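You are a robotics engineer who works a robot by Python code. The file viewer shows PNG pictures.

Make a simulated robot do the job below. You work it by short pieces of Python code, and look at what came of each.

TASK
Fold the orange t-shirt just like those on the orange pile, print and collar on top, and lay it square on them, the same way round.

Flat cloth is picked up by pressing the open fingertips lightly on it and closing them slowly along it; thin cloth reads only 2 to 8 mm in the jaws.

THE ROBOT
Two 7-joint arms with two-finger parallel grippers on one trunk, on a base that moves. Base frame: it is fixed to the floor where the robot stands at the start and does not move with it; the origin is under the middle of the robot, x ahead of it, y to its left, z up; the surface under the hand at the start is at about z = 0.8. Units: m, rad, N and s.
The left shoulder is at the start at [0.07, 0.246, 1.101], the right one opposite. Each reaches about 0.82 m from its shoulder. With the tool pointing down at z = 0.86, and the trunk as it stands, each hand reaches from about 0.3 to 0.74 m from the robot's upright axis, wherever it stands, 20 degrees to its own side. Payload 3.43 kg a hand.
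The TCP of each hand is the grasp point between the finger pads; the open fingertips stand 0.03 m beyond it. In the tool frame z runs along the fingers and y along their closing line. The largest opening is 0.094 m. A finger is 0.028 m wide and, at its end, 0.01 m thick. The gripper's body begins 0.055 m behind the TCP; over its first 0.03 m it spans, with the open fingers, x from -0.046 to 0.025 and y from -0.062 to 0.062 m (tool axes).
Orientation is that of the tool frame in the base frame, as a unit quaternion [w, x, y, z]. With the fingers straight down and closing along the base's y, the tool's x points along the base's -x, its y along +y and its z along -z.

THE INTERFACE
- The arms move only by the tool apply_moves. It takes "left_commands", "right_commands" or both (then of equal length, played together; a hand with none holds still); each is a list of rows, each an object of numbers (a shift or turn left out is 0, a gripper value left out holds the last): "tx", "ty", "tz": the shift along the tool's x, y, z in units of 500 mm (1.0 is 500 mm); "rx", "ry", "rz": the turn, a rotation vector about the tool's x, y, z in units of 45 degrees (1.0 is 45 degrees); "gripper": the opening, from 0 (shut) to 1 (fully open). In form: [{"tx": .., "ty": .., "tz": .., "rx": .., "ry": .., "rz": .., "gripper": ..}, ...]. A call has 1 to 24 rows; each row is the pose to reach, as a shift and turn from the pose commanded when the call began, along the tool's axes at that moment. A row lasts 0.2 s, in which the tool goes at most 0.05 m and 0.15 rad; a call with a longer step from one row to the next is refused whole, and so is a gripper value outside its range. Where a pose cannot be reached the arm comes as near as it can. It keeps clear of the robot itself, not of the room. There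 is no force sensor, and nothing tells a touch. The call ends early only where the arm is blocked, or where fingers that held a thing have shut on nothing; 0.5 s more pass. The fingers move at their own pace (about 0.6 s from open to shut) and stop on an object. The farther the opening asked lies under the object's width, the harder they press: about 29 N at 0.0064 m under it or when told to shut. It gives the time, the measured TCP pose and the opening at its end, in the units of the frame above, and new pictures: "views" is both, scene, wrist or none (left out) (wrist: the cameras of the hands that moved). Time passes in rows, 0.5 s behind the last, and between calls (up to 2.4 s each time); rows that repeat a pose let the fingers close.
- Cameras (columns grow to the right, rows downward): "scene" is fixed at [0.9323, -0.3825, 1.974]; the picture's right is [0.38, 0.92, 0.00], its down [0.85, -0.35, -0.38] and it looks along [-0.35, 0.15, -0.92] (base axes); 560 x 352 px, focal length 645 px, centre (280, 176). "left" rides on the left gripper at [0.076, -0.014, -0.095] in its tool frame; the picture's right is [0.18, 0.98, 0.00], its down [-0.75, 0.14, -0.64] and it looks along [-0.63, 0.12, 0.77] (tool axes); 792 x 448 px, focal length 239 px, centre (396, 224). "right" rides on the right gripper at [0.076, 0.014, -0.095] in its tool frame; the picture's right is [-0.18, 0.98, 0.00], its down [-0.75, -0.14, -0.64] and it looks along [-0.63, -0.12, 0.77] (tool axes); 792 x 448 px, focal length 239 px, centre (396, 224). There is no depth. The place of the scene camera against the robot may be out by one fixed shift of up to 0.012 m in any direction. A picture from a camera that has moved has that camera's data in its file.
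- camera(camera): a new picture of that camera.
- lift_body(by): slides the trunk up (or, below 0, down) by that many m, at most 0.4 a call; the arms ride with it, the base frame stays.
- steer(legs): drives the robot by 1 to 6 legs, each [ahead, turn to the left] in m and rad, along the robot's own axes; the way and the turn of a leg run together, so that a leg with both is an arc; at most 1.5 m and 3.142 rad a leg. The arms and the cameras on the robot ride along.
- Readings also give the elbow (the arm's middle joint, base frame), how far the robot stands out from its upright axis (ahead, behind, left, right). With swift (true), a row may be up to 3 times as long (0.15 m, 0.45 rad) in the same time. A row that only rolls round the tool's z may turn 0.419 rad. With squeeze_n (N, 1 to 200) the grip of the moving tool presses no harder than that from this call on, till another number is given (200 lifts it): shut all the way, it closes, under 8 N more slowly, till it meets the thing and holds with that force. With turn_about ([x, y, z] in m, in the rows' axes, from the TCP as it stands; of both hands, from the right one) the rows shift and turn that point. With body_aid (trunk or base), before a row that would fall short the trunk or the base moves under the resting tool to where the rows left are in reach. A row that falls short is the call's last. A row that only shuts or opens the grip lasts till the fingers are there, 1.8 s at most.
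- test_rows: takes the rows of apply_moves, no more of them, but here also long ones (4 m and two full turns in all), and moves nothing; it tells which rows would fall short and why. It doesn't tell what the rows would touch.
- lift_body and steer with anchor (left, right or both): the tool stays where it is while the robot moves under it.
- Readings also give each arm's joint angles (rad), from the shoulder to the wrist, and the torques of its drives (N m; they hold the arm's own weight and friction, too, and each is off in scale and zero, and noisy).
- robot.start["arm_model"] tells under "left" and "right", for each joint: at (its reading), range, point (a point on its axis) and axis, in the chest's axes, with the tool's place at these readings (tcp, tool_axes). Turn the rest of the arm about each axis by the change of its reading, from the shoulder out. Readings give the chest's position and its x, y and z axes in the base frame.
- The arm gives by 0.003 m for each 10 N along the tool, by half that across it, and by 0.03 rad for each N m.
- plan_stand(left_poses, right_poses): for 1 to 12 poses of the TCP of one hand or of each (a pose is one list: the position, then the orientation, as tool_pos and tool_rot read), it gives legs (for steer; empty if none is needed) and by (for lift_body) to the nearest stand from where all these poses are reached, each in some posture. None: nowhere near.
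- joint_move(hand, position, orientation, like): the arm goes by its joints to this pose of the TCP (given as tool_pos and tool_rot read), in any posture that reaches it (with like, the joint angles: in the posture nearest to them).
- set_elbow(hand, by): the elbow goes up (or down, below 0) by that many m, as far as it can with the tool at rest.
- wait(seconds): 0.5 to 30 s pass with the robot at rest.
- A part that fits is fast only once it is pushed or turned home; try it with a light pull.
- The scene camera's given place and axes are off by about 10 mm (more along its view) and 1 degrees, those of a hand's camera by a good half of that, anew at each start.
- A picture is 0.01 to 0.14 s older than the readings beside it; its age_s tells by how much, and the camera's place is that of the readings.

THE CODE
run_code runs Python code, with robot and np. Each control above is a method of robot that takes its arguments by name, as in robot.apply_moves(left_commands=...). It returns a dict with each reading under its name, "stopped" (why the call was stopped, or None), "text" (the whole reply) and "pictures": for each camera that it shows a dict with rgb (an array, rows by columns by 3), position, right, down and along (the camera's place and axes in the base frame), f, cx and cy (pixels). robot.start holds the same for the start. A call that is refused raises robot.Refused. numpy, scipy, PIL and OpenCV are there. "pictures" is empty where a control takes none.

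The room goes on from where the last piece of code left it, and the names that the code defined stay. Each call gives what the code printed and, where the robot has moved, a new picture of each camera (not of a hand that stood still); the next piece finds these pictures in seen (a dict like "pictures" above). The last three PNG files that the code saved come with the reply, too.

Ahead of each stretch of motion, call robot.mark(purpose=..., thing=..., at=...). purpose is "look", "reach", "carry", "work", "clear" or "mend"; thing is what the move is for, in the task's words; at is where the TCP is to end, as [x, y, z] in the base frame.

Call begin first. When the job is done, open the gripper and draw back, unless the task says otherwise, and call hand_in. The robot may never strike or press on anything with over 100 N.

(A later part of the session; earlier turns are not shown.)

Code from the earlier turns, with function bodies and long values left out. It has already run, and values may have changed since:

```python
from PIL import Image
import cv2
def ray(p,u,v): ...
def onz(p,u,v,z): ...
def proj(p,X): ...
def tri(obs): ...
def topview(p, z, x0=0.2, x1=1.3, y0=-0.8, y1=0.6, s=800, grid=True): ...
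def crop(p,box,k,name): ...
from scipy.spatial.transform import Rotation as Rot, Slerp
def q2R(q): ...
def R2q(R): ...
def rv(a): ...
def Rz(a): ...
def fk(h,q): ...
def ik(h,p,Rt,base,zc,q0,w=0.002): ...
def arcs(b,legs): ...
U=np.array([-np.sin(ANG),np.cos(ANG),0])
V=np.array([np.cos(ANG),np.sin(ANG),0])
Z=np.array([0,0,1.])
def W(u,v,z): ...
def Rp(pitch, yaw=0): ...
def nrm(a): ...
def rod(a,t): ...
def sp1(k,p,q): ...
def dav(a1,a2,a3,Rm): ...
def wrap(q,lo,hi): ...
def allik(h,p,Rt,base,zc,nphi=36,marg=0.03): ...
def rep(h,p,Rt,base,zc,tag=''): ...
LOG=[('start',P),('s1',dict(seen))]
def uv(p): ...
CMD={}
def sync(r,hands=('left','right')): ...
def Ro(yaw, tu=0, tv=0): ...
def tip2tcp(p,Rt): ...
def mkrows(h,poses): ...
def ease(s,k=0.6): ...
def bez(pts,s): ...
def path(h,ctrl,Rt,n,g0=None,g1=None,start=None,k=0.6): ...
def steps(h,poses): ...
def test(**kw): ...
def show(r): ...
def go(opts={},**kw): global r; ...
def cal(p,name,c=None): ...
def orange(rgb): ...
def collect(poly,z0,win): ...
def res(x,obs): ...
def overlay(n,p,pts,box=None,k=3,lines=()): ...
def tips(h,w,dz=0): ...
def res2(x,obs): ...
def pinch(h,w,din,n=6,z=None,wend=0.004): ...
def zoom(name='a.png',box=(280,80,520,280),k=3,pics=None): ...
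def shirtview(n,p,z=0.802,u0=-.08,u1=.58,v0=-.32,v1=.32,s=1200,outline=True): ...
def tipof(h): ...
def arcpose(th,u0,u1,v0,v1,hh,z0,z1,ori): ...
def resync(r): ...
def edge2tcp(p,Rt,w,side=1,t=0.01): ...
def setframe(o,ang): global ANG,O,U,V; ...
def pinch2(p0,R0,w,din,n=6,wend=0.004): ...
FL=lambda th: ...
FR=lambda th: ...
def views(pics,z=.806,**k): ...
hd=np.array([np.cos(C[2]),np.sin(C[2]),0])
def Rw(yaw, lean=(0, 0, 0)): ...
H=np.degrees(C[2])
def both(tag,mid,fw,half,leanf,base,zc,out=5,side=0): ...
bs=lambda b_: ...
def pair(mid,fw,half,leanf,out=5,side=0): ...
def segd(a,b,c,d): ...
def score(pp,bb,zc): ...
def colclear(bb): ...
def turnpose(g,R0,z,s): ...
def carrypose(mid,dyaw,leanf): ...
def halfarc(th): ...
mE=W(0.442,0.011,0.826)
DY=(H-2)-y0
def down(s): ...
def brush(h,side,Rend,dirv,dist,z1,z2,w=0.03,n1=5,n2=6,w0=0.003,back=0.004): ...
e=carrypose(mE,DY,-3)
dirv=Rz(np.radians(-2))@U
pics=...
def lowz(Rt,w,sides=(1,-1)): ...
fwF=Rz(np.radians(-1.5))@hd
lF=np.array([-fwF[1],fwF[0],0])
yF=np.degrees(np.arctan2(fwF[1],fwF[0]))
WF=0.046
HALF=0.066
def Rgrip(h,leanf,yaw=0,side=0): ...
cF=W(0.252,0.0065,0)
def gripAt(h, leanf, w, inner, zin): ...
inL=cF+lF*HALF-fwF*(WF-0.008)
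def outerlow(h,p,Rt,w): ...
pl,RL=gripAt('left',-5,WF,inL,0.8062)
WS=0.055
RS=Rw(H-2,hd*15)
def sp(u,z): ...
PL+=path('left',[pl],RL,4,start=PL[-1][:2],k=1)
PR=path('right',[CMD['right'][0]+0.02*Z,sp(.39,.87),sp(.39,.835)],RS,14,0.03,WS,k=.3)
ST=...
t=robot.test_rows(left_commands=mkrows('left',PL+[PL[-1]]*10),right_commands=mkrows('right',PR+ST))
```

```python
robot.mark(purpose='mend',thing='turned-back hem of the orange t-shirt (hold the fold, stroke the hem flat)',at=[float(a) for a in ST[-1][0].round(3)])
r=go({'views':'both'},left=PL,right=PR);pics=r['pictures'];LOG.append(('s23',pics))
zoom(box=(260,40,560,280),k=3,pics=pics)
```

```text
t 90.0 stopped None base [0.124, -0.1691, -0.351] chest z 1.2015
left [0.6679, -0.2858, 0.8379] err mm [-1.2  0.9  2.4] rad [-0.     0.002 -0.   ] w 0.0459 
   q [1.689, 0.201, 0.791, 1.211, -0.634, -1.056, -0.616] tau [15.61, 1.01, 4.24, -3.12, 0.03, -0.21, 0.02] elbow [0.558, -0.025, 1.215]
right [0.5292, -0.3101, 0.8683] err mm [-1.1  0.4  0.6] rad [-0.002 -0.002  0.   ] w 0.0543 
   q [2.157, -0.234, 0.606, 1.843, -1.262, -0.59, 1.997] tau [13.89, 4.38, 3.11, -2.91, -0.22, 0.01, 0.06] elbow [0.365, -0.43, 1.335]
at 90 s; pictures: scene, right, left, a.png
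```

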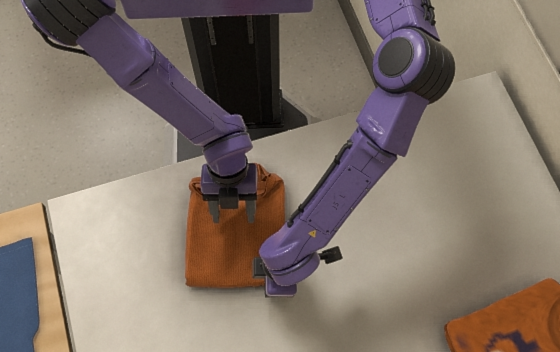

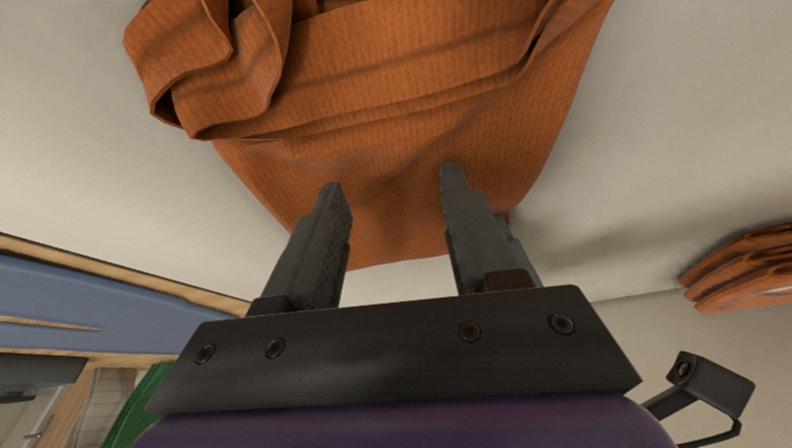

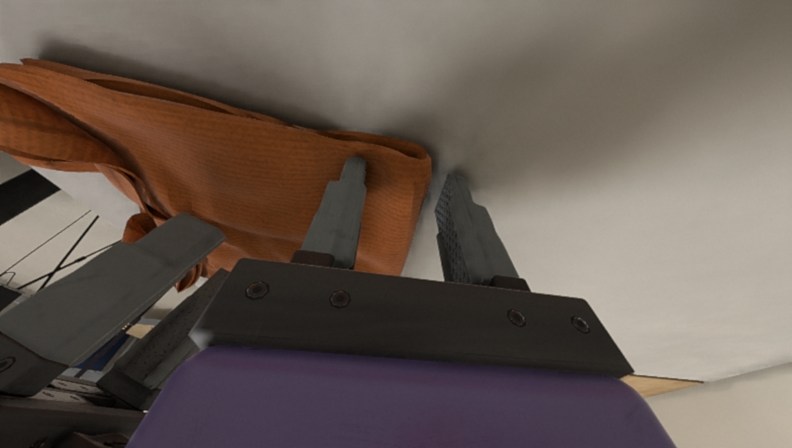

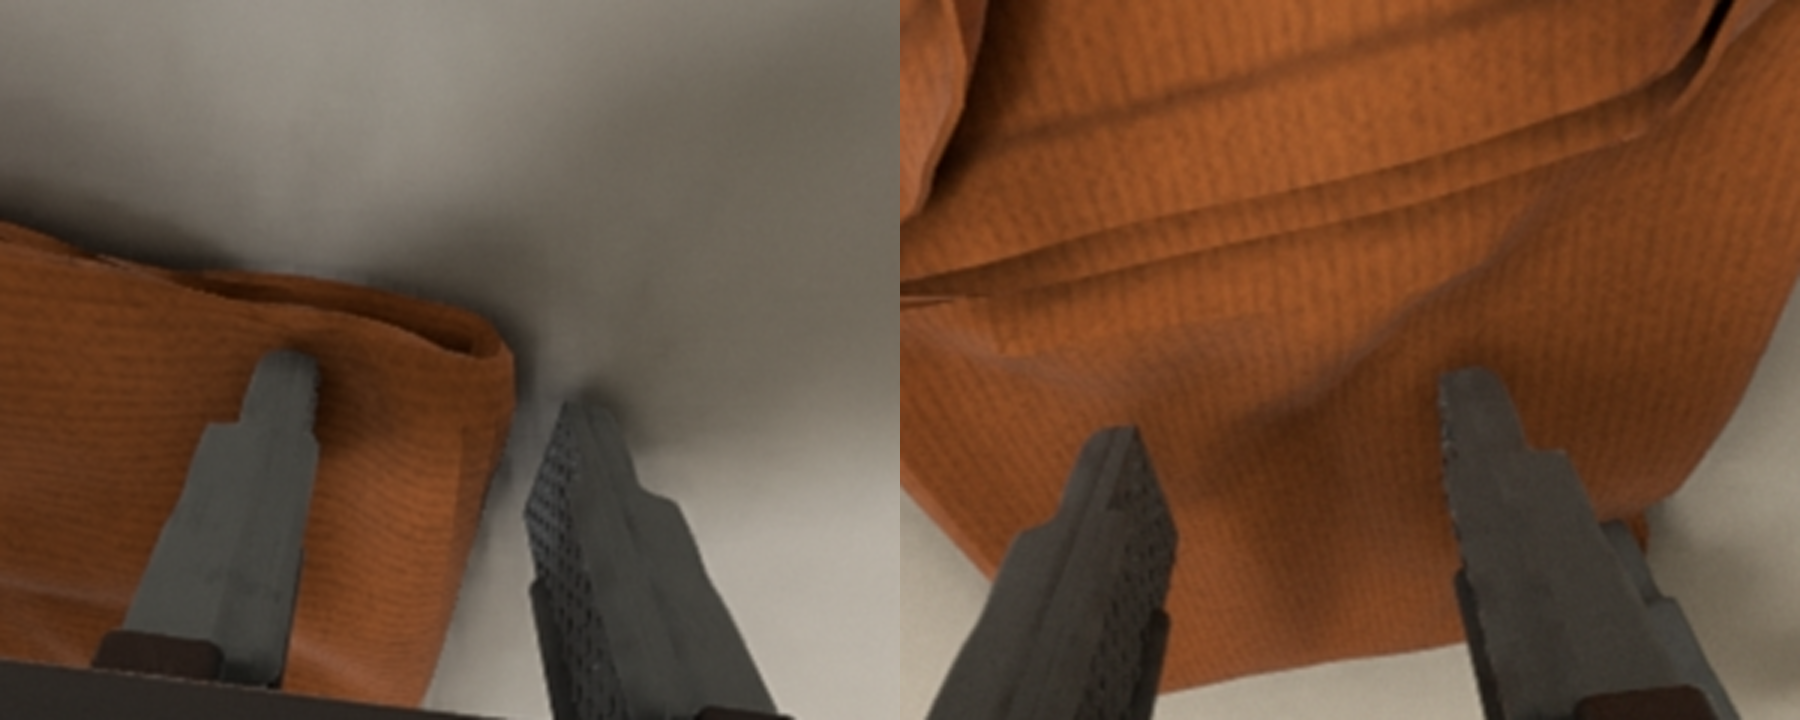

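```python
r=go({'views':'both'},right=ST+[(ST[-1][0]+0.03*Z,RS,None)]);pics=r['pictures'];LOG.append(('s24',pics))
pics['left']=robot.camera(camera='left')['pictures']['left']
views(pics,z=.81,u0=.12,u1=.58,v0=-.18,v1=.18)
crop(pics['left'],(0,20,460,320),3,'a.png')
```

```text
t 92.8 stopped None base [0.124, -0.1691, -0.351] chest z 1.2019
left [0.6676, -0.2859, 0.8378] err mm [-1.5  0.8  2.3] rad [0.001 0.    0.001] w 0.0456 
   q [1.688, 0.201, 0.791, 1.21, -0.634, -1.056, -0.618] tau [16.68, 1.23, 4.19, -2.47, 0.04, -0.12, 0.12] elbow [0.558, -0.025, 1.215]
right [0.4092, -0.2673, 0.8935] err mm [-2.5  0.6  0.8] rad [-0.003 -0.004  0.002] w 0.0543 
   q [2.14, -0.11, 0.869, 2.215, -1.524, -0.942, 2.574] tau [11.37, 4.59, 4.85, -0.98, -0.13, -0.15, 0.0] elbow [0.361, -0.459, 1.34]
at 93 s; pictures: scene, right, b.png, c.png, a.png
```

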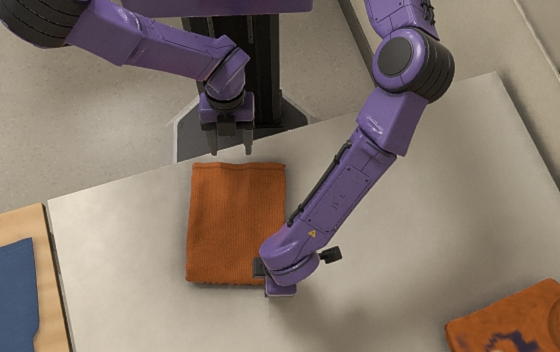

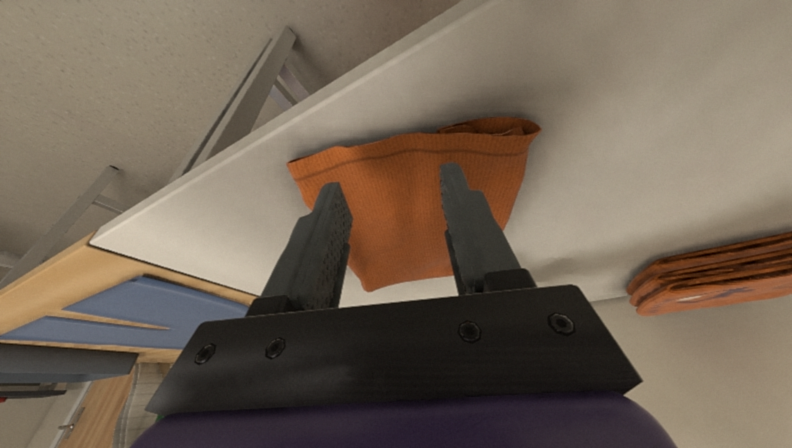

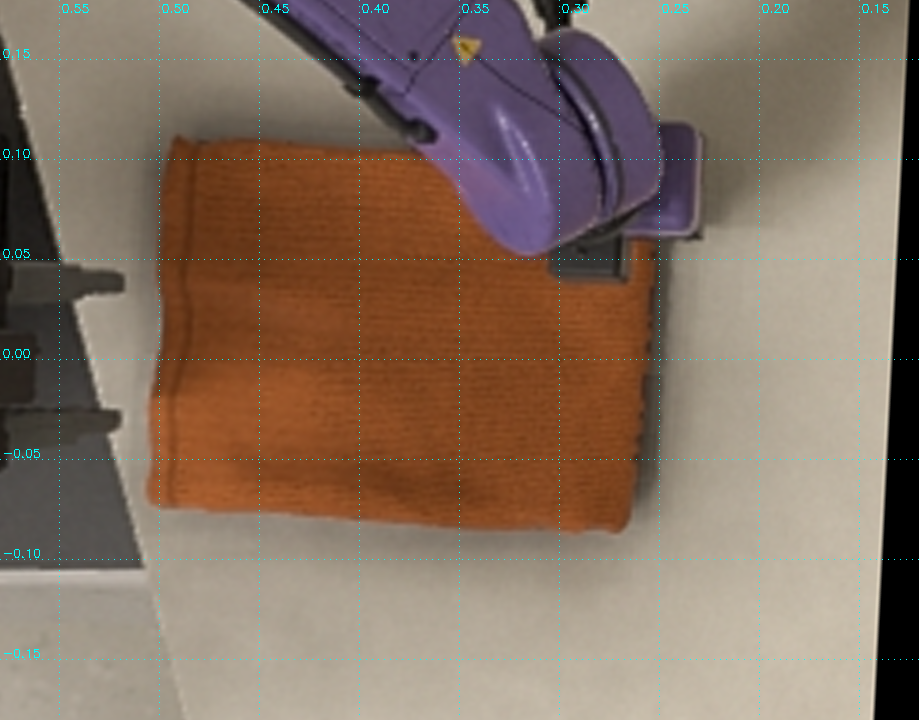

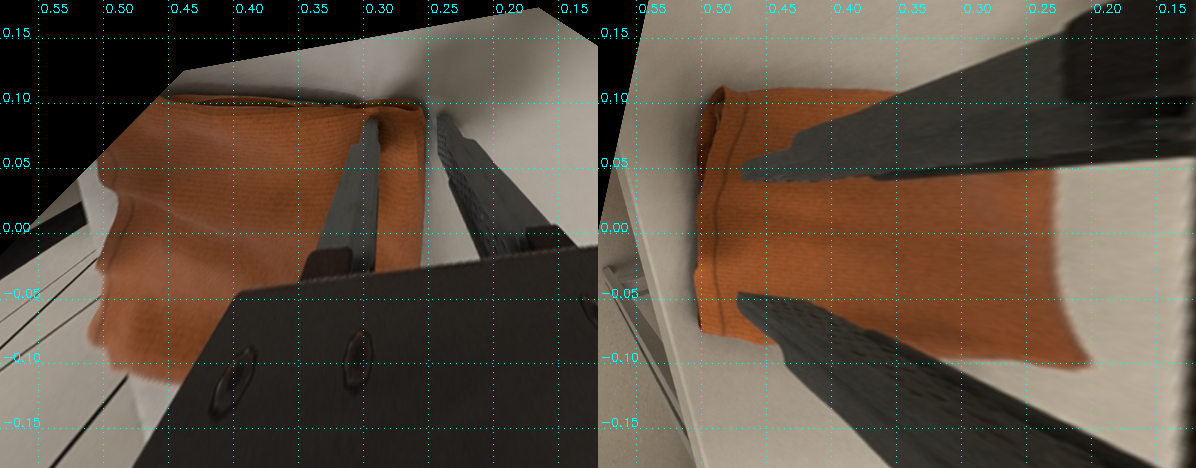

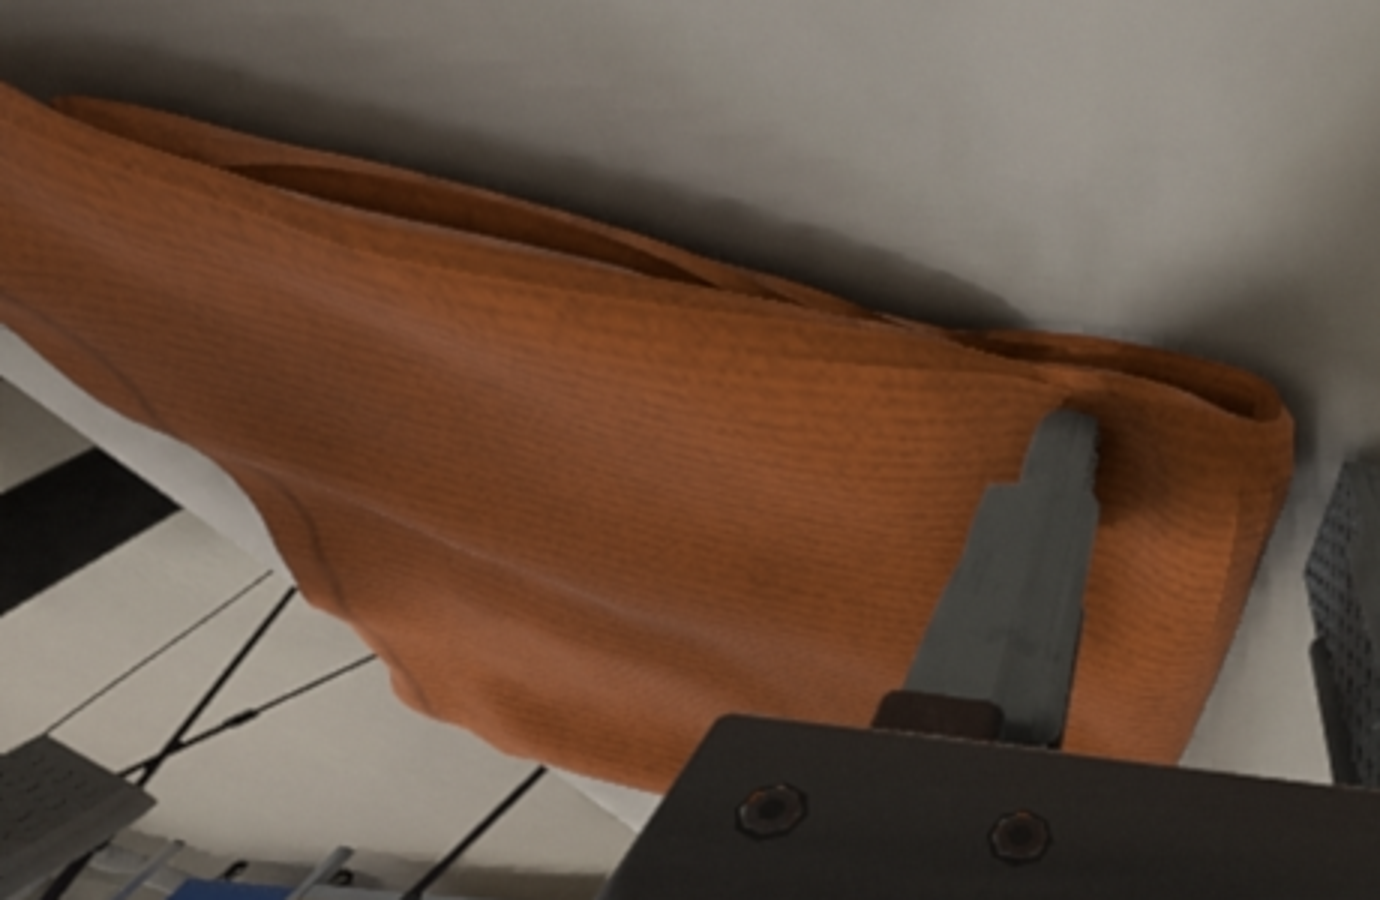

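```python
print(uv(inL))
inR=W(0.299,-0.057,0)
def rotgrip(p,Rt,h,w,dy):
    sd=-1 if h=='left' else 1;e=p+Rt@np.array([0,sd*w/2,0.03]);R2_=Rz(np.radians(dy))@Rt
    return e-R2_@np.array([0,sd*w/2,0.03]),R2_
pr,RR=rotgrip(*gripAt('right',-5,WF,inR,0.8062),'right',WF,-2)
PR=path('right',[CMD['right'][0]+0.02*Z+0.05*hd-0.05*V,pr+0.06*Z-0.01*V,pr+0.03*Z],RR,15,0.0543,WF,k=.3)
print(steps('right',PR))
t=robot.test_rows(right_commands=mkrows('right',PR+[(pr,RR,None)]));print(t['text'])
if 'every row is in reach' in t['text']:
    robot.mark(purpose='reach',thing='folded edge of the orange t-shirt',at=[float(a) for a in pr.round(3)])
    r=go({'views':'both'},right=PR);pics=r['pictures'];LOG.append(('s25',pics))
    Image.fromarray(overlay('right',pics['right'],[],(280,60,520,260),4,[(t,(255,0,255)) for t in tips('right',WF,.812-(r['right_tool_pos'][2]-.03))])).save('a.png')
    views(pics,z=.812,u0=.12,u1=.58,v0=-.18,v1=.18)
```

```text
[0.2882593  0.07347211]
(np.float64(0.026), 0.12)
every row is in reach
t 96.2 stopped None base [0.124, -0.1691, -0.351] chest z 1.2018
left [0.6678, -0.2859, 0.8378] err mm [-1.3  0.8  2.3] rad [0.001 0.    0.001] w 0.0459 
   q [1.689, 0.201, 0.791, 1.211, -0.634, -1.056, -0.616] tau [15.57, 0.87, 4.19, -3.31, 0.05, -0.11, 0.03] elbow [0.558, -0.025, 1.215]
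right [0.6111, -0.4104, 0.8654] err mm [-1.7  0.6  1.2] rad [ 0.002 -0.     0.002] w 0.0454 
   q [1.623, 0.248, 1.038, 1.265, -0.88, -1.332, -0.232] tau [19.2, -0.07, 6.77, -1.48, -0.04, 0.14, 0.08] elbow [0.361, -0.566, 1.202]
at 96 s; pictures: scene, right, a.png, b.png, c.png
```

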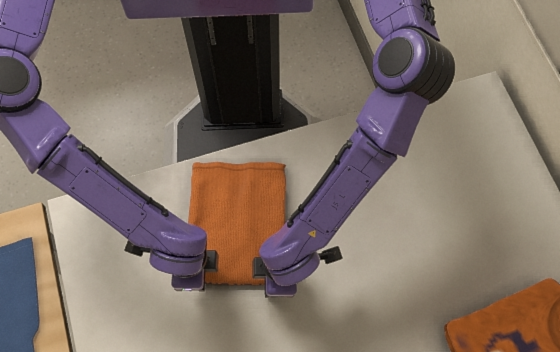

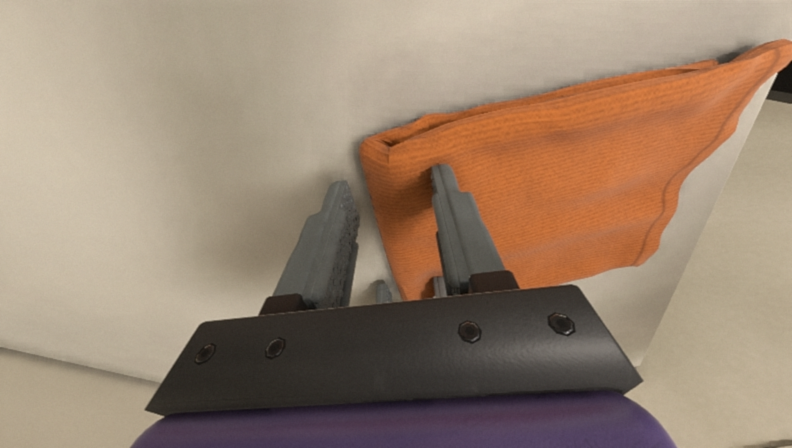

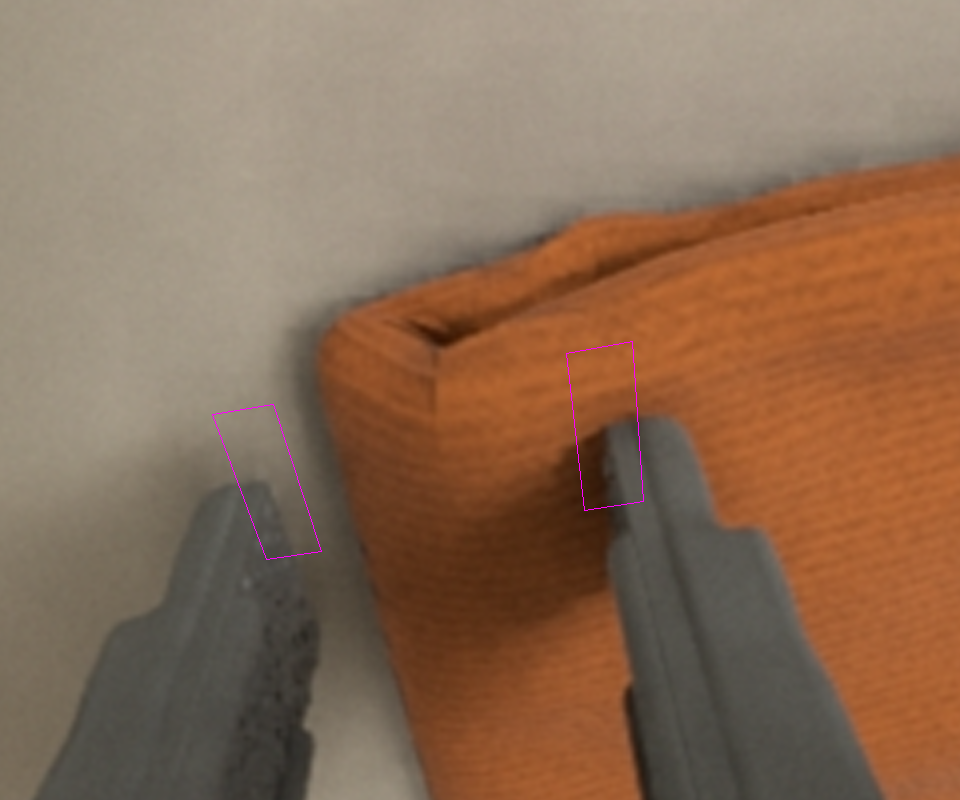

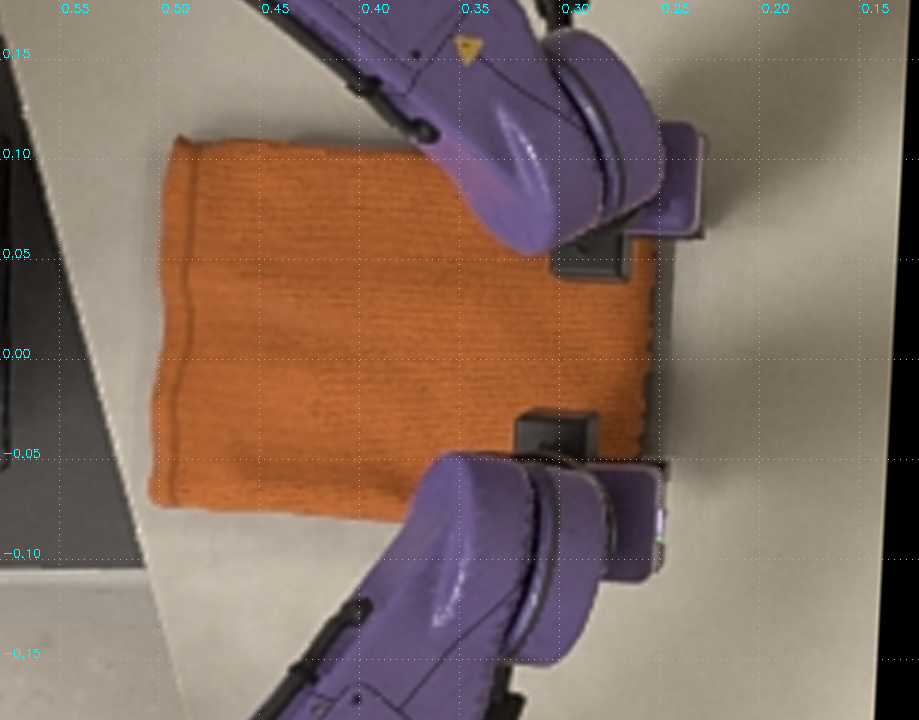

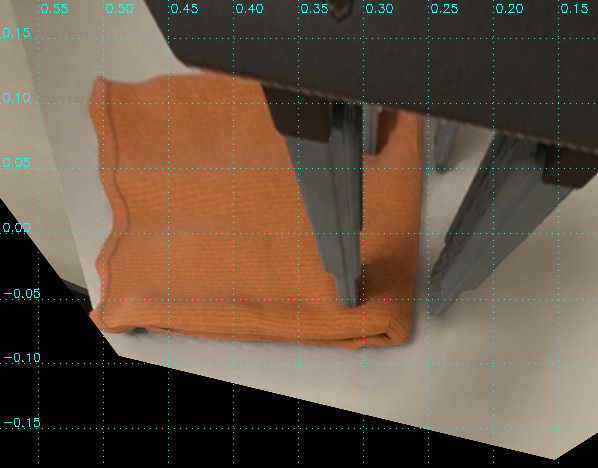

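```python
def foldpinch(h,inner,dy):
    ws=[0.046,0.040,0.034,0.028,0.022,0.016,0.010];ls=[-5,-6.5,-8,-10,-11.5,-13,-14];out=[]
    for i in range(1,7):
        p,Rt=rotgrip(*gripAt(h,ls[i],ws[i],inner,0.8064),h,ws[i],dy);out.append((p,Rt,ws[i-1] if i>1 else None))
    return out+[(out[-1][0],out[-1][1],0.)]*2
PR=path('right',[pr],RR,4,k=1)+foldpinch('right',inR,-2)
PL=[(CMD['left'][0],CMD['left'][1],None)]*4+foldpinch('left',inL,0)
t=robot.test_rows(left_commands=mkrows('left',PL),right_commands=mkrows('right',PR));print(t['text'])
if 'every row is in reach' in t['text']:
    r=go({'views':'both'},left=PL,right=PR);pics=r['pictures'];LOG.append(('s26',pics))
    zoom(box=(300,80,500,260),k=4,pics=pics)
```

```text
every row is in reach
time: 99.1
left_tool_pos: [0.6561, -0.2816, 0.838]
left_tool_rot: [-0.062, 0.811, 0.568, -0.125]
left_gripper_width: 0.0146
left_joint angles: [1.634, 0.175, 0.826, 1.096, -0.464, -1.267, -0.623]
left_joint torques: [17.1, 0.79, 4.01, -3.15, 0.16, -0.31, 0.07]
left_elbow: [0.556, -0.033, 1.2]
right_tool_pos: [0.6005, -0.4052, 0.8382]
right_tool_rot: [-0.055, -0.543, 0.831, 0.106]
right_gripper_width: 0.0151
right_joint angles: [1.529, 0.192, 1.047, 1.107, -0.723, -1.435, -0.314]
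right_joint torques: [17.61, 0.7, 5.46, -1.17, 0.0, -0.04, 0.04]
right_elbow: [0.367, -0.551, 1.175]
left joints allow a turn about the tool's z of: [2.618, -4.189]
right joints allow a turn about the tool's z of: [4.014, -2.793]
trunk travel left (down, up): [-0.782, 0.058]
robot x, y, heading: [0.124, -0.1691, -0.351]
stands out: [0.65, 0.27, 0.36, 0.36]
chest position: [0.1244, -0.1695, 1.2017]
chest axes: [[0.9402, -0.3406, 0.0002], [0.3406, 0.9402, 0.0], [-0.0002, 0.0, 1.0]]
stopped in row 10 (right hand): the held thing left the tool; the commanded pose is now the measured one
t 99.1 stopped stopped in row 10 (right hand): the held thing left the tool; the commanded pose is now the measured one base [0.124, -0.1691, -0.351] chest z 1.2017
left [0.6561, -0.2816, 0.838] err mm [0. 0. 0.] rad [0. 0. 0.] w 0.0146 
   q [1.634, 0.175, 0.826, 1.096, -0.464, -1.267, -0.623] tau [17.1, 0.79, 4.01, -3.15, 0.16, -0.31, 0.07] elbow [0.556, -0.033, 1.2]
right [0.6005, -0.4052, 0.8382] err mm [0. 0. 0.] rad [0. 0. 0.] w 0.0151 
   q [1.529, 0.192, 1.047, 1.107, -0.723, -1.435, -0.314] tau [17.61, 0.7, 5.46, -1.17, 0.0, -0.04, 0.04] elbow [0.367, -0.551, 1.175]
at 99 s; pictures: scene, right, left, a.png
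```

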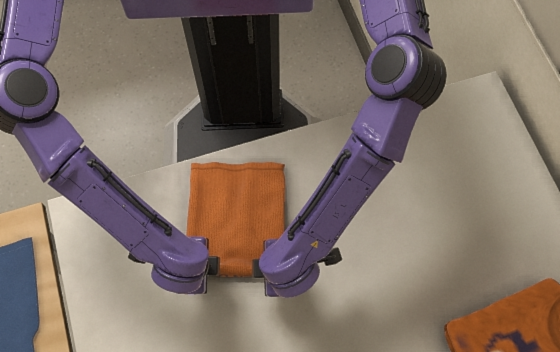

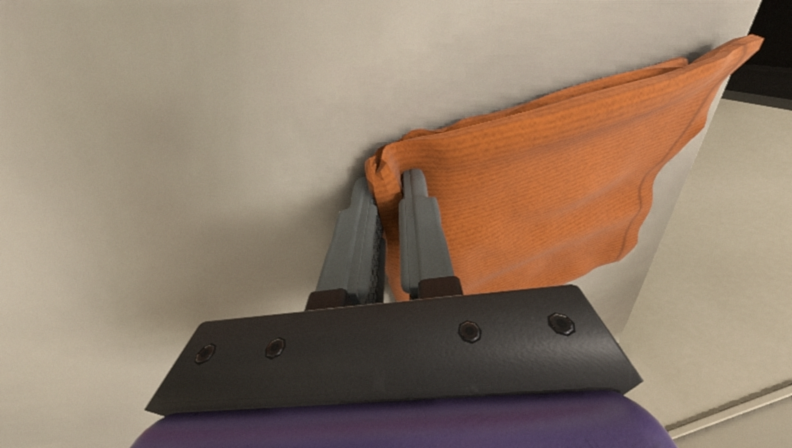

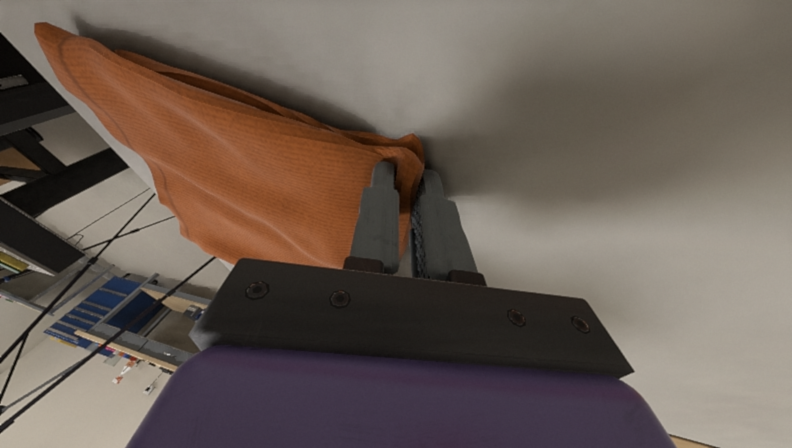

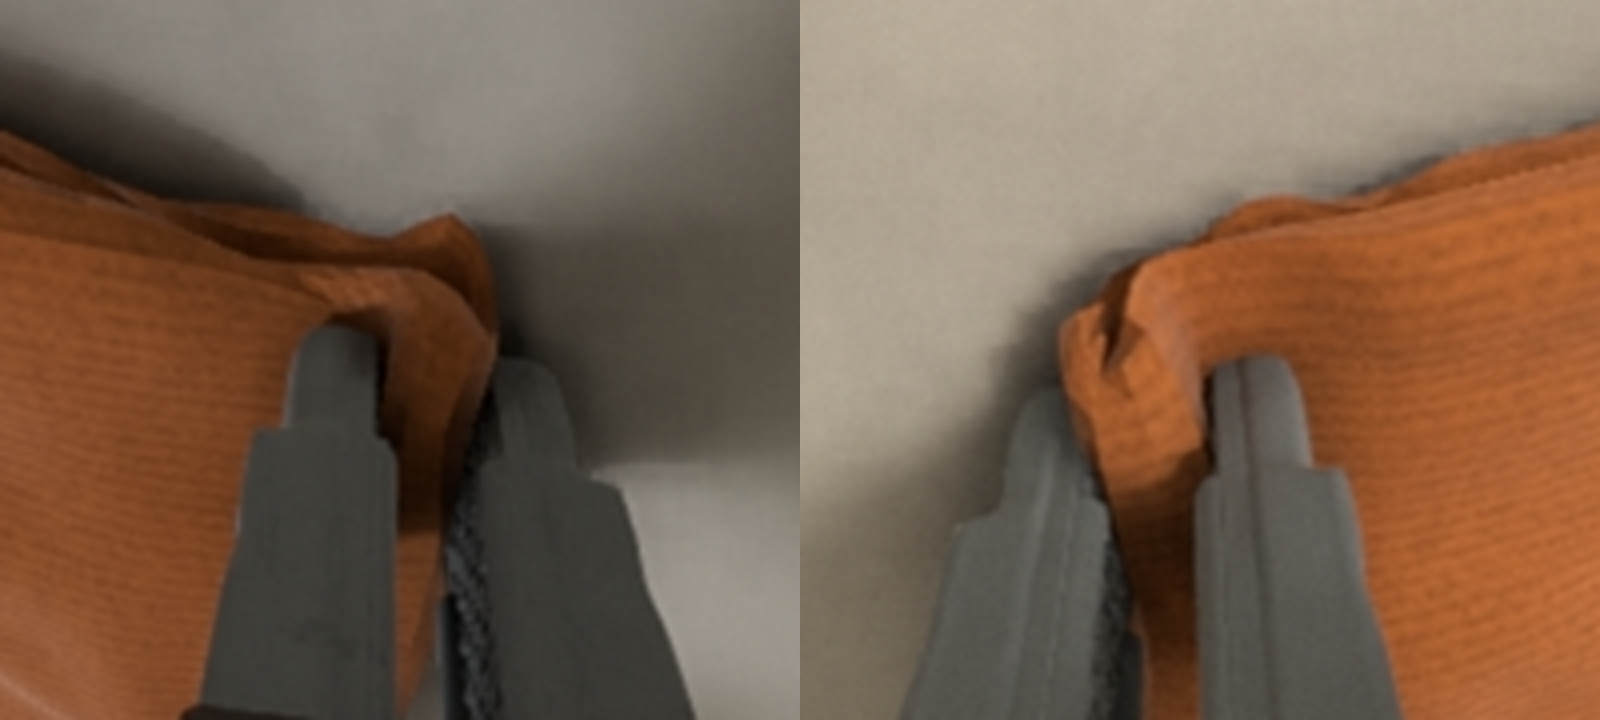

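```python
resync(r)
PL=[(CMD['left'][0]-0.003*fwF-0.0005*Z,CMD['left'][1],g) for g in(0.0146,0.,0.,0.)];PR=[(CMD['right'][0]-0.003*fwF-0.0005*Z,CMD['right'][1],g) for g in(0.015,0.,0.,0.)]
PL=PL[1:];PR=PR[1:]
r=go({'views':'both'},left=PL,right=PR);pics=r['pictures'];LOG.append(('s27',pics))
zoom(box=(300,80,500,260),k=4,pics=pics)
```

```text
t 99.7 stopped None base [0.124, -0.1691, -0.351] chest z 1.2018
left [0.6535, -0.281, 0.8394] err mm [-0.4 -0.1  2.3] rad [-0.003 -0.002  0.001] w 0.007 
   q [1.642, 0.182, 0.822, 1.117, -0.469, -1.257, -0.62] tau [15.67, 1.75, 3.54, -2.42, -0.1, -0.41, 0.05] elbow [0.557, -0.032, 1.202]
right [0.5982, -0.4037, 0.8393] err mm [-0.1  0.8  2. ] rad [ 0.001 -0.002 -0.   ] w 0.0084 
   q [1.536, 0.197, 1.044, 1.126, -0.726, -1.426, -0.307] tau [16.45, 1.0, 4.8, -0.84, -0.02, -0.17, 0.04] elbow [0.367, -0.553, 1.177]
at 100 s; pictures: scene, right, left, a.png
```

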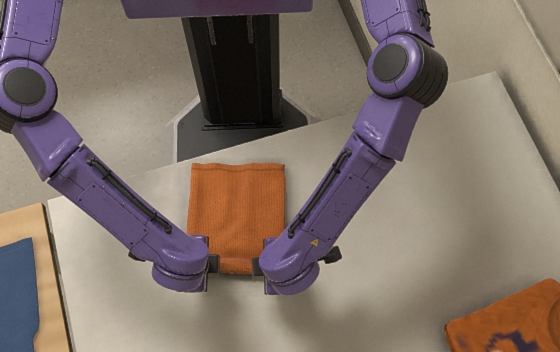

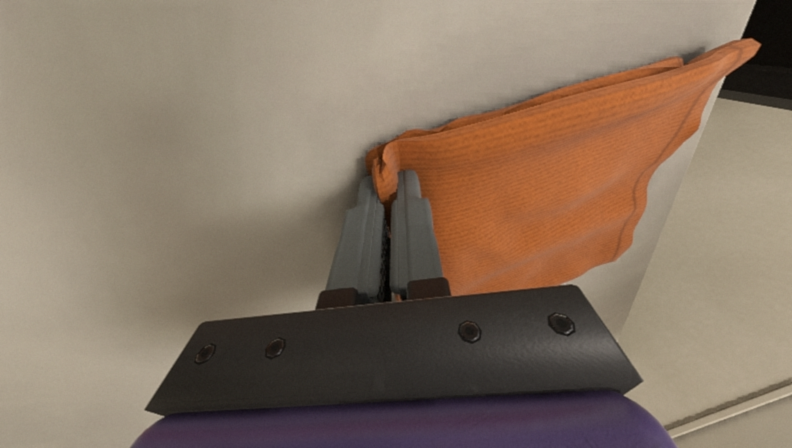

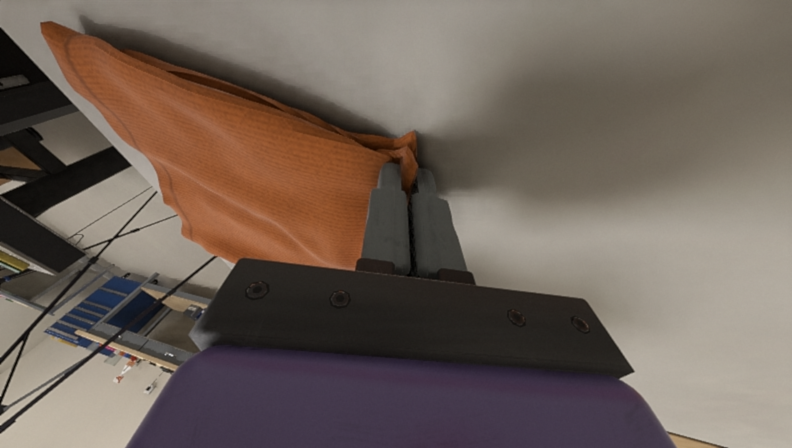

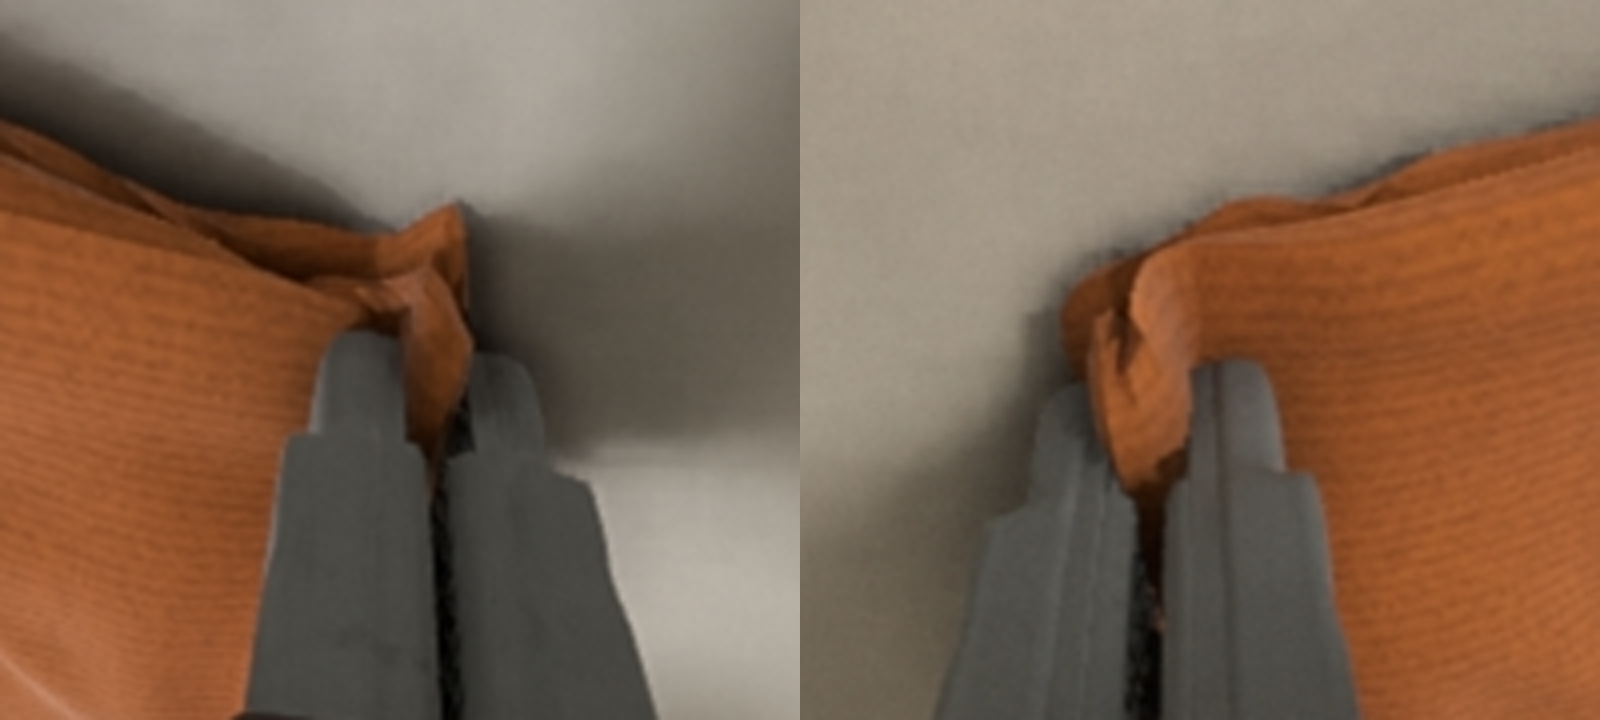

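```python
tl,tr=tipof('left'),tipof('right');m0=(tl+tr)/2;lv=nrm((tl-tr)*[1,1,0]);half=np.linalg.norm((tl-tr)[:2])/2
fw0=np.array([lv[1],-lv[0],0]);y0=np.degrees(np.arctan2(fw0[1],fw0[0]));print(uv(m0),m0,half,y0)
RG={h:rv(np.cross(-Z,fwF)*np.radians(14))@CMD[h][1] for h in CMD}   # grips with the forward lean taken out
def cp(mid,yaw,leanf,side=0,g=0.):
    Q=Rz(np.radians(yaw-y0));fw=Q@fw0;l_=Q@lv;o={}
    sd=side if isinstance(side,tuple) else (side,side)
    for h,sg,s_ in(('left',1,sd[0]),('right',-1,sd[1])):
        Rt=rv(np.cross(-Z,fw)*np.radians(leanf))@rv(np.cross(-Z,-l_)*np.radians(s_))@Q@RG[h]
        o[h]=(tip2tcp(np.asarray(mid)+l_*half*sg,Rt),Rt,g)
    return o
def sc2(o,bb,zc): return score({h:o[h][:2] for h in o},bb,zc)
for sd in(9,14):
 for hh in(.15,.25,.35,.45):
  for by in(-.17,-.14,-.11,-.08):
    bb=[.36,by,hh];bb[0]+=colclear(bb)-.035
    for zc in(1.14,1.2):
        sc=[sc2(cp(m,89,l,sd),bb,zc) for m,l in(([.963,.2,1.075],70),([.963,.09,.97],50),([.963,-.033,.872],35))]
        if min(s[0] for s in sc)>0: print(sd,np.round(bb,3),zc,[np.round(s,3).tolist() for s in sc])
```

```text
[0.29131441 0.00830912] [ 0.6189069  -0.3415863   0.80821215] 0.06519449908141174 -24.272949891956166
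9 [ 0.371 -0.08   0.15 ] 1.14 [[3.0, 0.605, 0.125], [3.0, 0.573, 0.129], [4.0, 0.552, 0.126]]
9 [ 0.371 -0.08   0.15 ] 1.2 [[3.0, 0.607, 0.125], [3.0, 0.579, 0.129], [4.0, 0.565, 0.128]]
9 [ 0.356 -0.11   0.25 ] 1.14 [[3.0, 0.607, 0.128], [3.0, 0.573, 0.133], [4.0, 0.564, 0.131]]
9 [ 0.356 -0.11   0.25 ] 1.2 [[2.0, 0.609, 0.127], [4.0, 0.579, 0.133], [4.0, 0.578, 0.132]]
9 [ 0.359 -0.08   0.25 ] 1.14 [[2.0, 0.59, 0.133], [2.0, 0.558, 0.133], [3.0, 0.579, 0.129]]
9 [ 0.359 -0.08   0.25 ] 1.2 [[2.0, 0.592, 0.133], [3.0, 0.565, 0.134], [2.0, 0.592, 0.132]]
9 [ 0.342 -0.14   0.35 ] 1.14 [[3.0, 0.61, 0.129], [3.0, 0.574, 0.135], [3.0, 0.583, 0.134]]
14 [ 0.369 -0.11   0.15 ] 1.14 [[3.0, 0.608, 0.132], [3.0, 0.572, 0.137], [4.0, 0.547, 0.135]]
14 [ 0.369 -0.11   0.15 ] 1.2 [[3.0, 0.611, 0.132], [4.0, 0.579, 0.136], [5.0, 0.56, 0.136]]
14 [ 0.371 -0.08   0.15 ] 1.14 [[3.0, 0.59, 0.136], [3.0, 0.557, 0.137], [4.0, 0.535, 0.134]]
14 [ 0.371 -0.08   0.15 ] 1.2 [[3.0, 0.592, 0.136], [3.0, 0.563, 0.138], [4.0, 0.548, 0.136]]
14 [ 0.356 -0.11   0.25 ] 1.14 [[4.0, 0.593, 0.138], [4.0, 0.558, 0.14], [4.0, 0.548, 0.138]]
14 [ 0.356 -0.11   0.25 ] 1.2 [[3.0, 0.595, 0.138], [4.0, 0.564, 0.14], [4.0, 0.562, 0.139]]
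14 [ 0.359 -0.08   0.25 ] 1.14 [[2.0, 0.575, 0.141], [3.0, 0.542, 0.14], [4.0, 0.563, 0.136]]
14 [ 0.359 -0.08   0.25 ] 1.2 [[2.0, 0.577, 0.141], [3.0, 0.549, 0.141], [3.0, 0.577, 0.139]]
14 [ 0.342 -0.14   0.35 ] 1.14 [[3.0, 0.597, 0.139], [4.0, 0.559, 0.142], [4.0, 0.567, 0.14]]
14 [ 0.342 -0.14   0.35 ] 1.2 [[4.0, 0.599, 0.139], [5.0, 0.566, 0.142], [3.0, 0.581, 0.142]]
14 [ 0.344 -0.11   0.35 ] 1.14 [[3.0, 0.578, 0.142], [3.0, 0.543, 0.142], [2.0, 0.579, 0.139]]
14 [ 0.327 -0.17   0.45 ] 1.14 [[6.0, 0.6, 0.139], [5.0, 0.561, 0.144], [1.0, 0.588, 0.142]]
at 100 s; pictures: none, as the robot has not moved
```

```python
m1=m0-0.035*hd;m1[2]=1.075
def lift(s): return cp(bez([m0,m0+0.08*Z-0.02*hd,m1-0.09*Z-0.03*hd,m1],s),y0,-14+24*s)
ss=[ease(i/13) for i in range(1,14)]
PL=[lift(s_)['left'] for s_ in ss];PR=[lift(s_)['right'] for s_ in ss]
for h,p in(('left',PL),('right',PR)): print(steps(h,p))
t=robot.test_rows(left_commands=mkrows('left',PL),right_commands=mkrows('right',PR));print(t['text'])
if 'every row is in reach' in t['text']:
    robot.mark(purpose='carry',thing='folded orange t-shirt to the orange pile',at=[0.9,-0.05,0.895])
    r=go({'views':'both'},left=PL,right=PR);pics=r['pictures'];LOG.append(('s28',pics))
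    zoom(box=(290,40,530,260),k=3,pics=pics)
    crop(pics['scene'],(160,190,320,320),6,'b.png')
D=dict(LOG)
def inrob(X,b): return (Rz(-b[2])@(X-[b[0],b[1],0])).round(3)
X,e=tri([(cal(D['s10']['left'],'left'),695,300),(cal(D['s22']['right'],'right'),752,228)]);print(X,e)
```

```text
(np.float64(0.028), 0.042)
(np.float64(0.028), 0.042)
every row is in reach
t 103.4 stopped None base [0.124, -0.1691, -0.351] chest z 1.2014
left [0.6088, -0.2636, 1.1036] err mm [-0.8  0.7 -0.6] rad [ 0.003 -0.     0.   ] w 0.0067 
   q [2.456, 0.45, 0.826, 1.871, -0.607, -1.127, -0.297] tau [13.67, 1.74, 5.22, -5.53, -0.27, -0.07, 0.03] elbow [0.486, 0.075, 1.398]
right [0.553, -0.3875, 1.104] err mm [-0.9  0.4 -0.5] rad [ 0.001  0.004 -0.001] w 0.0076 
   q [2.246, 0.469, 1.1, 1.848, -0.763, -1.459, 0.119] tau [15.07, 0.96, 7.07, -3.8, -0.37, 0.04, 0.04] elbow [0.276, -0.601, 1.36]
[0.06586327 0.00410801 0.79221547] [array([3.3, 3.6]), array([-4.8, -2.7])]
at 103 s; pictures: scene, right, left, a.png, b.png
```

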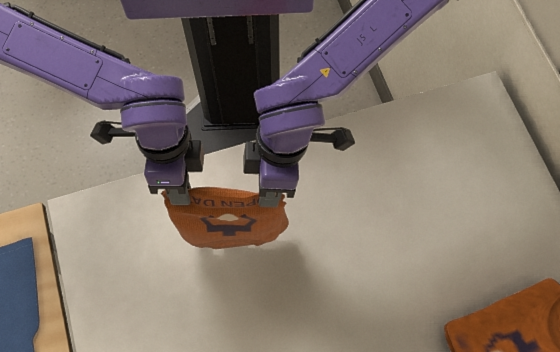

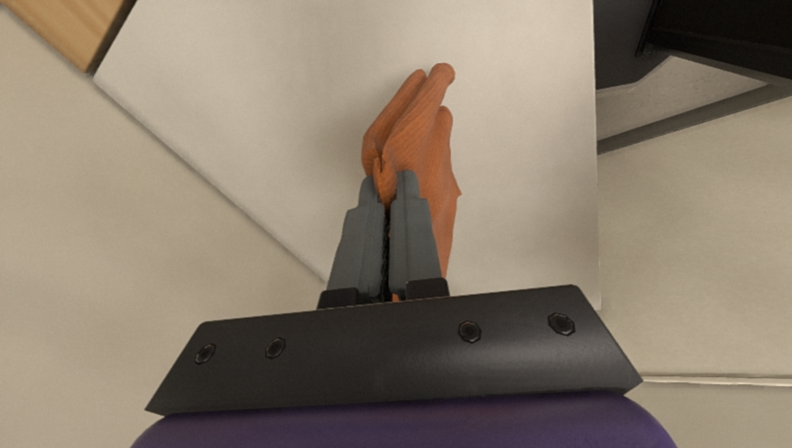

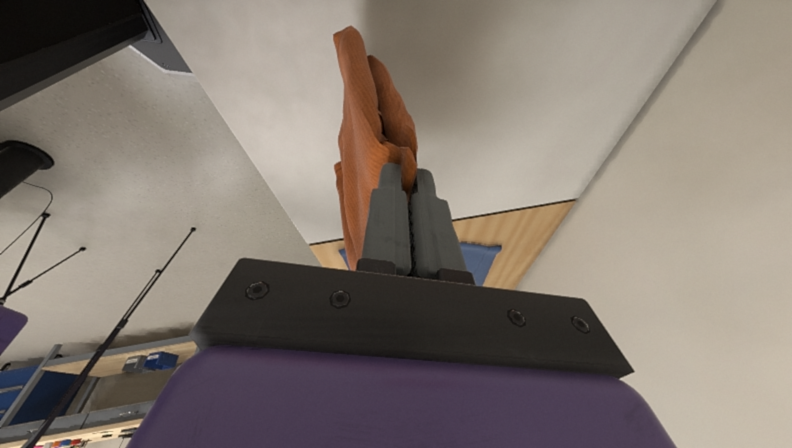

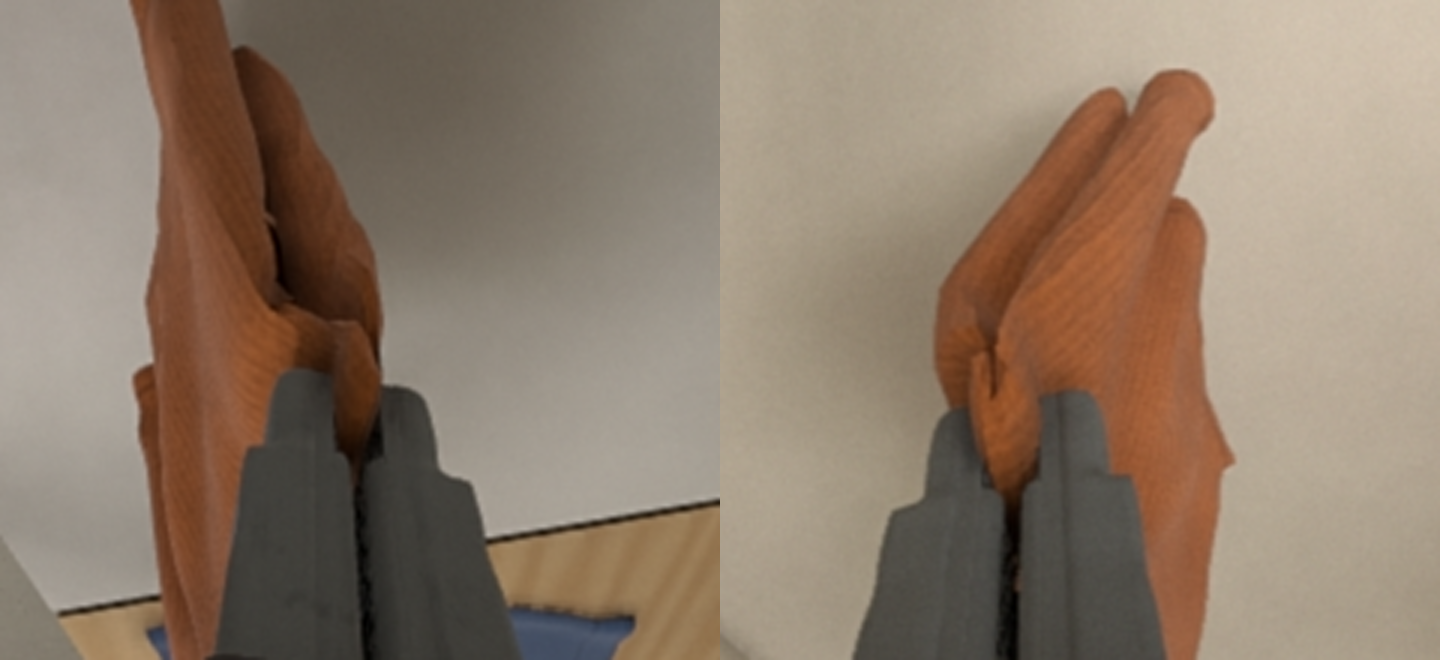

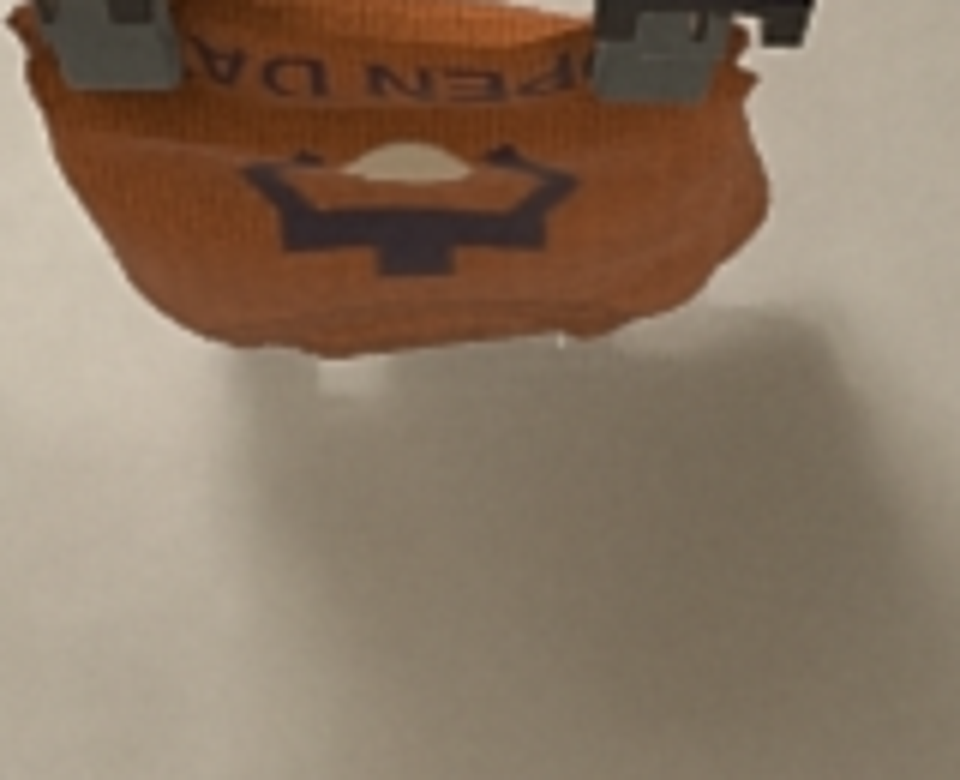

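```python
def torob(p,b):
    q=dict(p);M=Rz(-b[2]);q['position']=M@(p['position']-[b[0],b[1],0])
    for k in('right','down','along'): q[k]=M@p[k]
    return q
bA=[0.1693,-0.189,-0.345];bB=[0.124,-0.1691,-0.351]
cams=[torob(cal(D[k][n],n),b_) for k,n,b_ in(('s10','left',bA),('s11','left',bA),('s22','left',bB),('s22','right',bB))]
ims=[cv2.resize(D['s10']['left']['rgb'][190:370,612:792],None,fx=4,fy=4,interpolation=cv2.INTER_CUBIC),cv2.resize(D['s22']['left']['rgb'][130:310,0:180],None,fx=4,fy=4,interpolation=cv2.INTER_CUBIC),cv2.resize(D['s22']['right']['rgb'][100:280,612:792],None,fx=4,fy=4,interpolation=cv2.INTER_CUBIC)]
Image.fromarray(np.clip(np.hstack(ims).astype(float)*1.8,0,255).astype(np.uint8)).save('a.png')
print(tri([(cams[0],690,298),(cams[3],748,222)]))
print(tri([(cams[0],636,172),(cams[3],664,122)]))
print(tri([(cams[0],714,97),(cams[3],711,36)]))
```

```text
(array([-0.09197017,  0.12371561,  0.80616797]), [array([-3.8, -4.4]), array([5.3, 3.1])])
(array([-0.06956049,  0.05148227,  0.67230084]), [array([0.6, 0.3]), array([-0.7, -0.1])])
(array([-0.06706196, -0.04149223,  0.67330358]), [array([0.3, 0.1]), array([-0.4, -0. ])])
at 103 s; pictures: none, as the robot has not moved
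```

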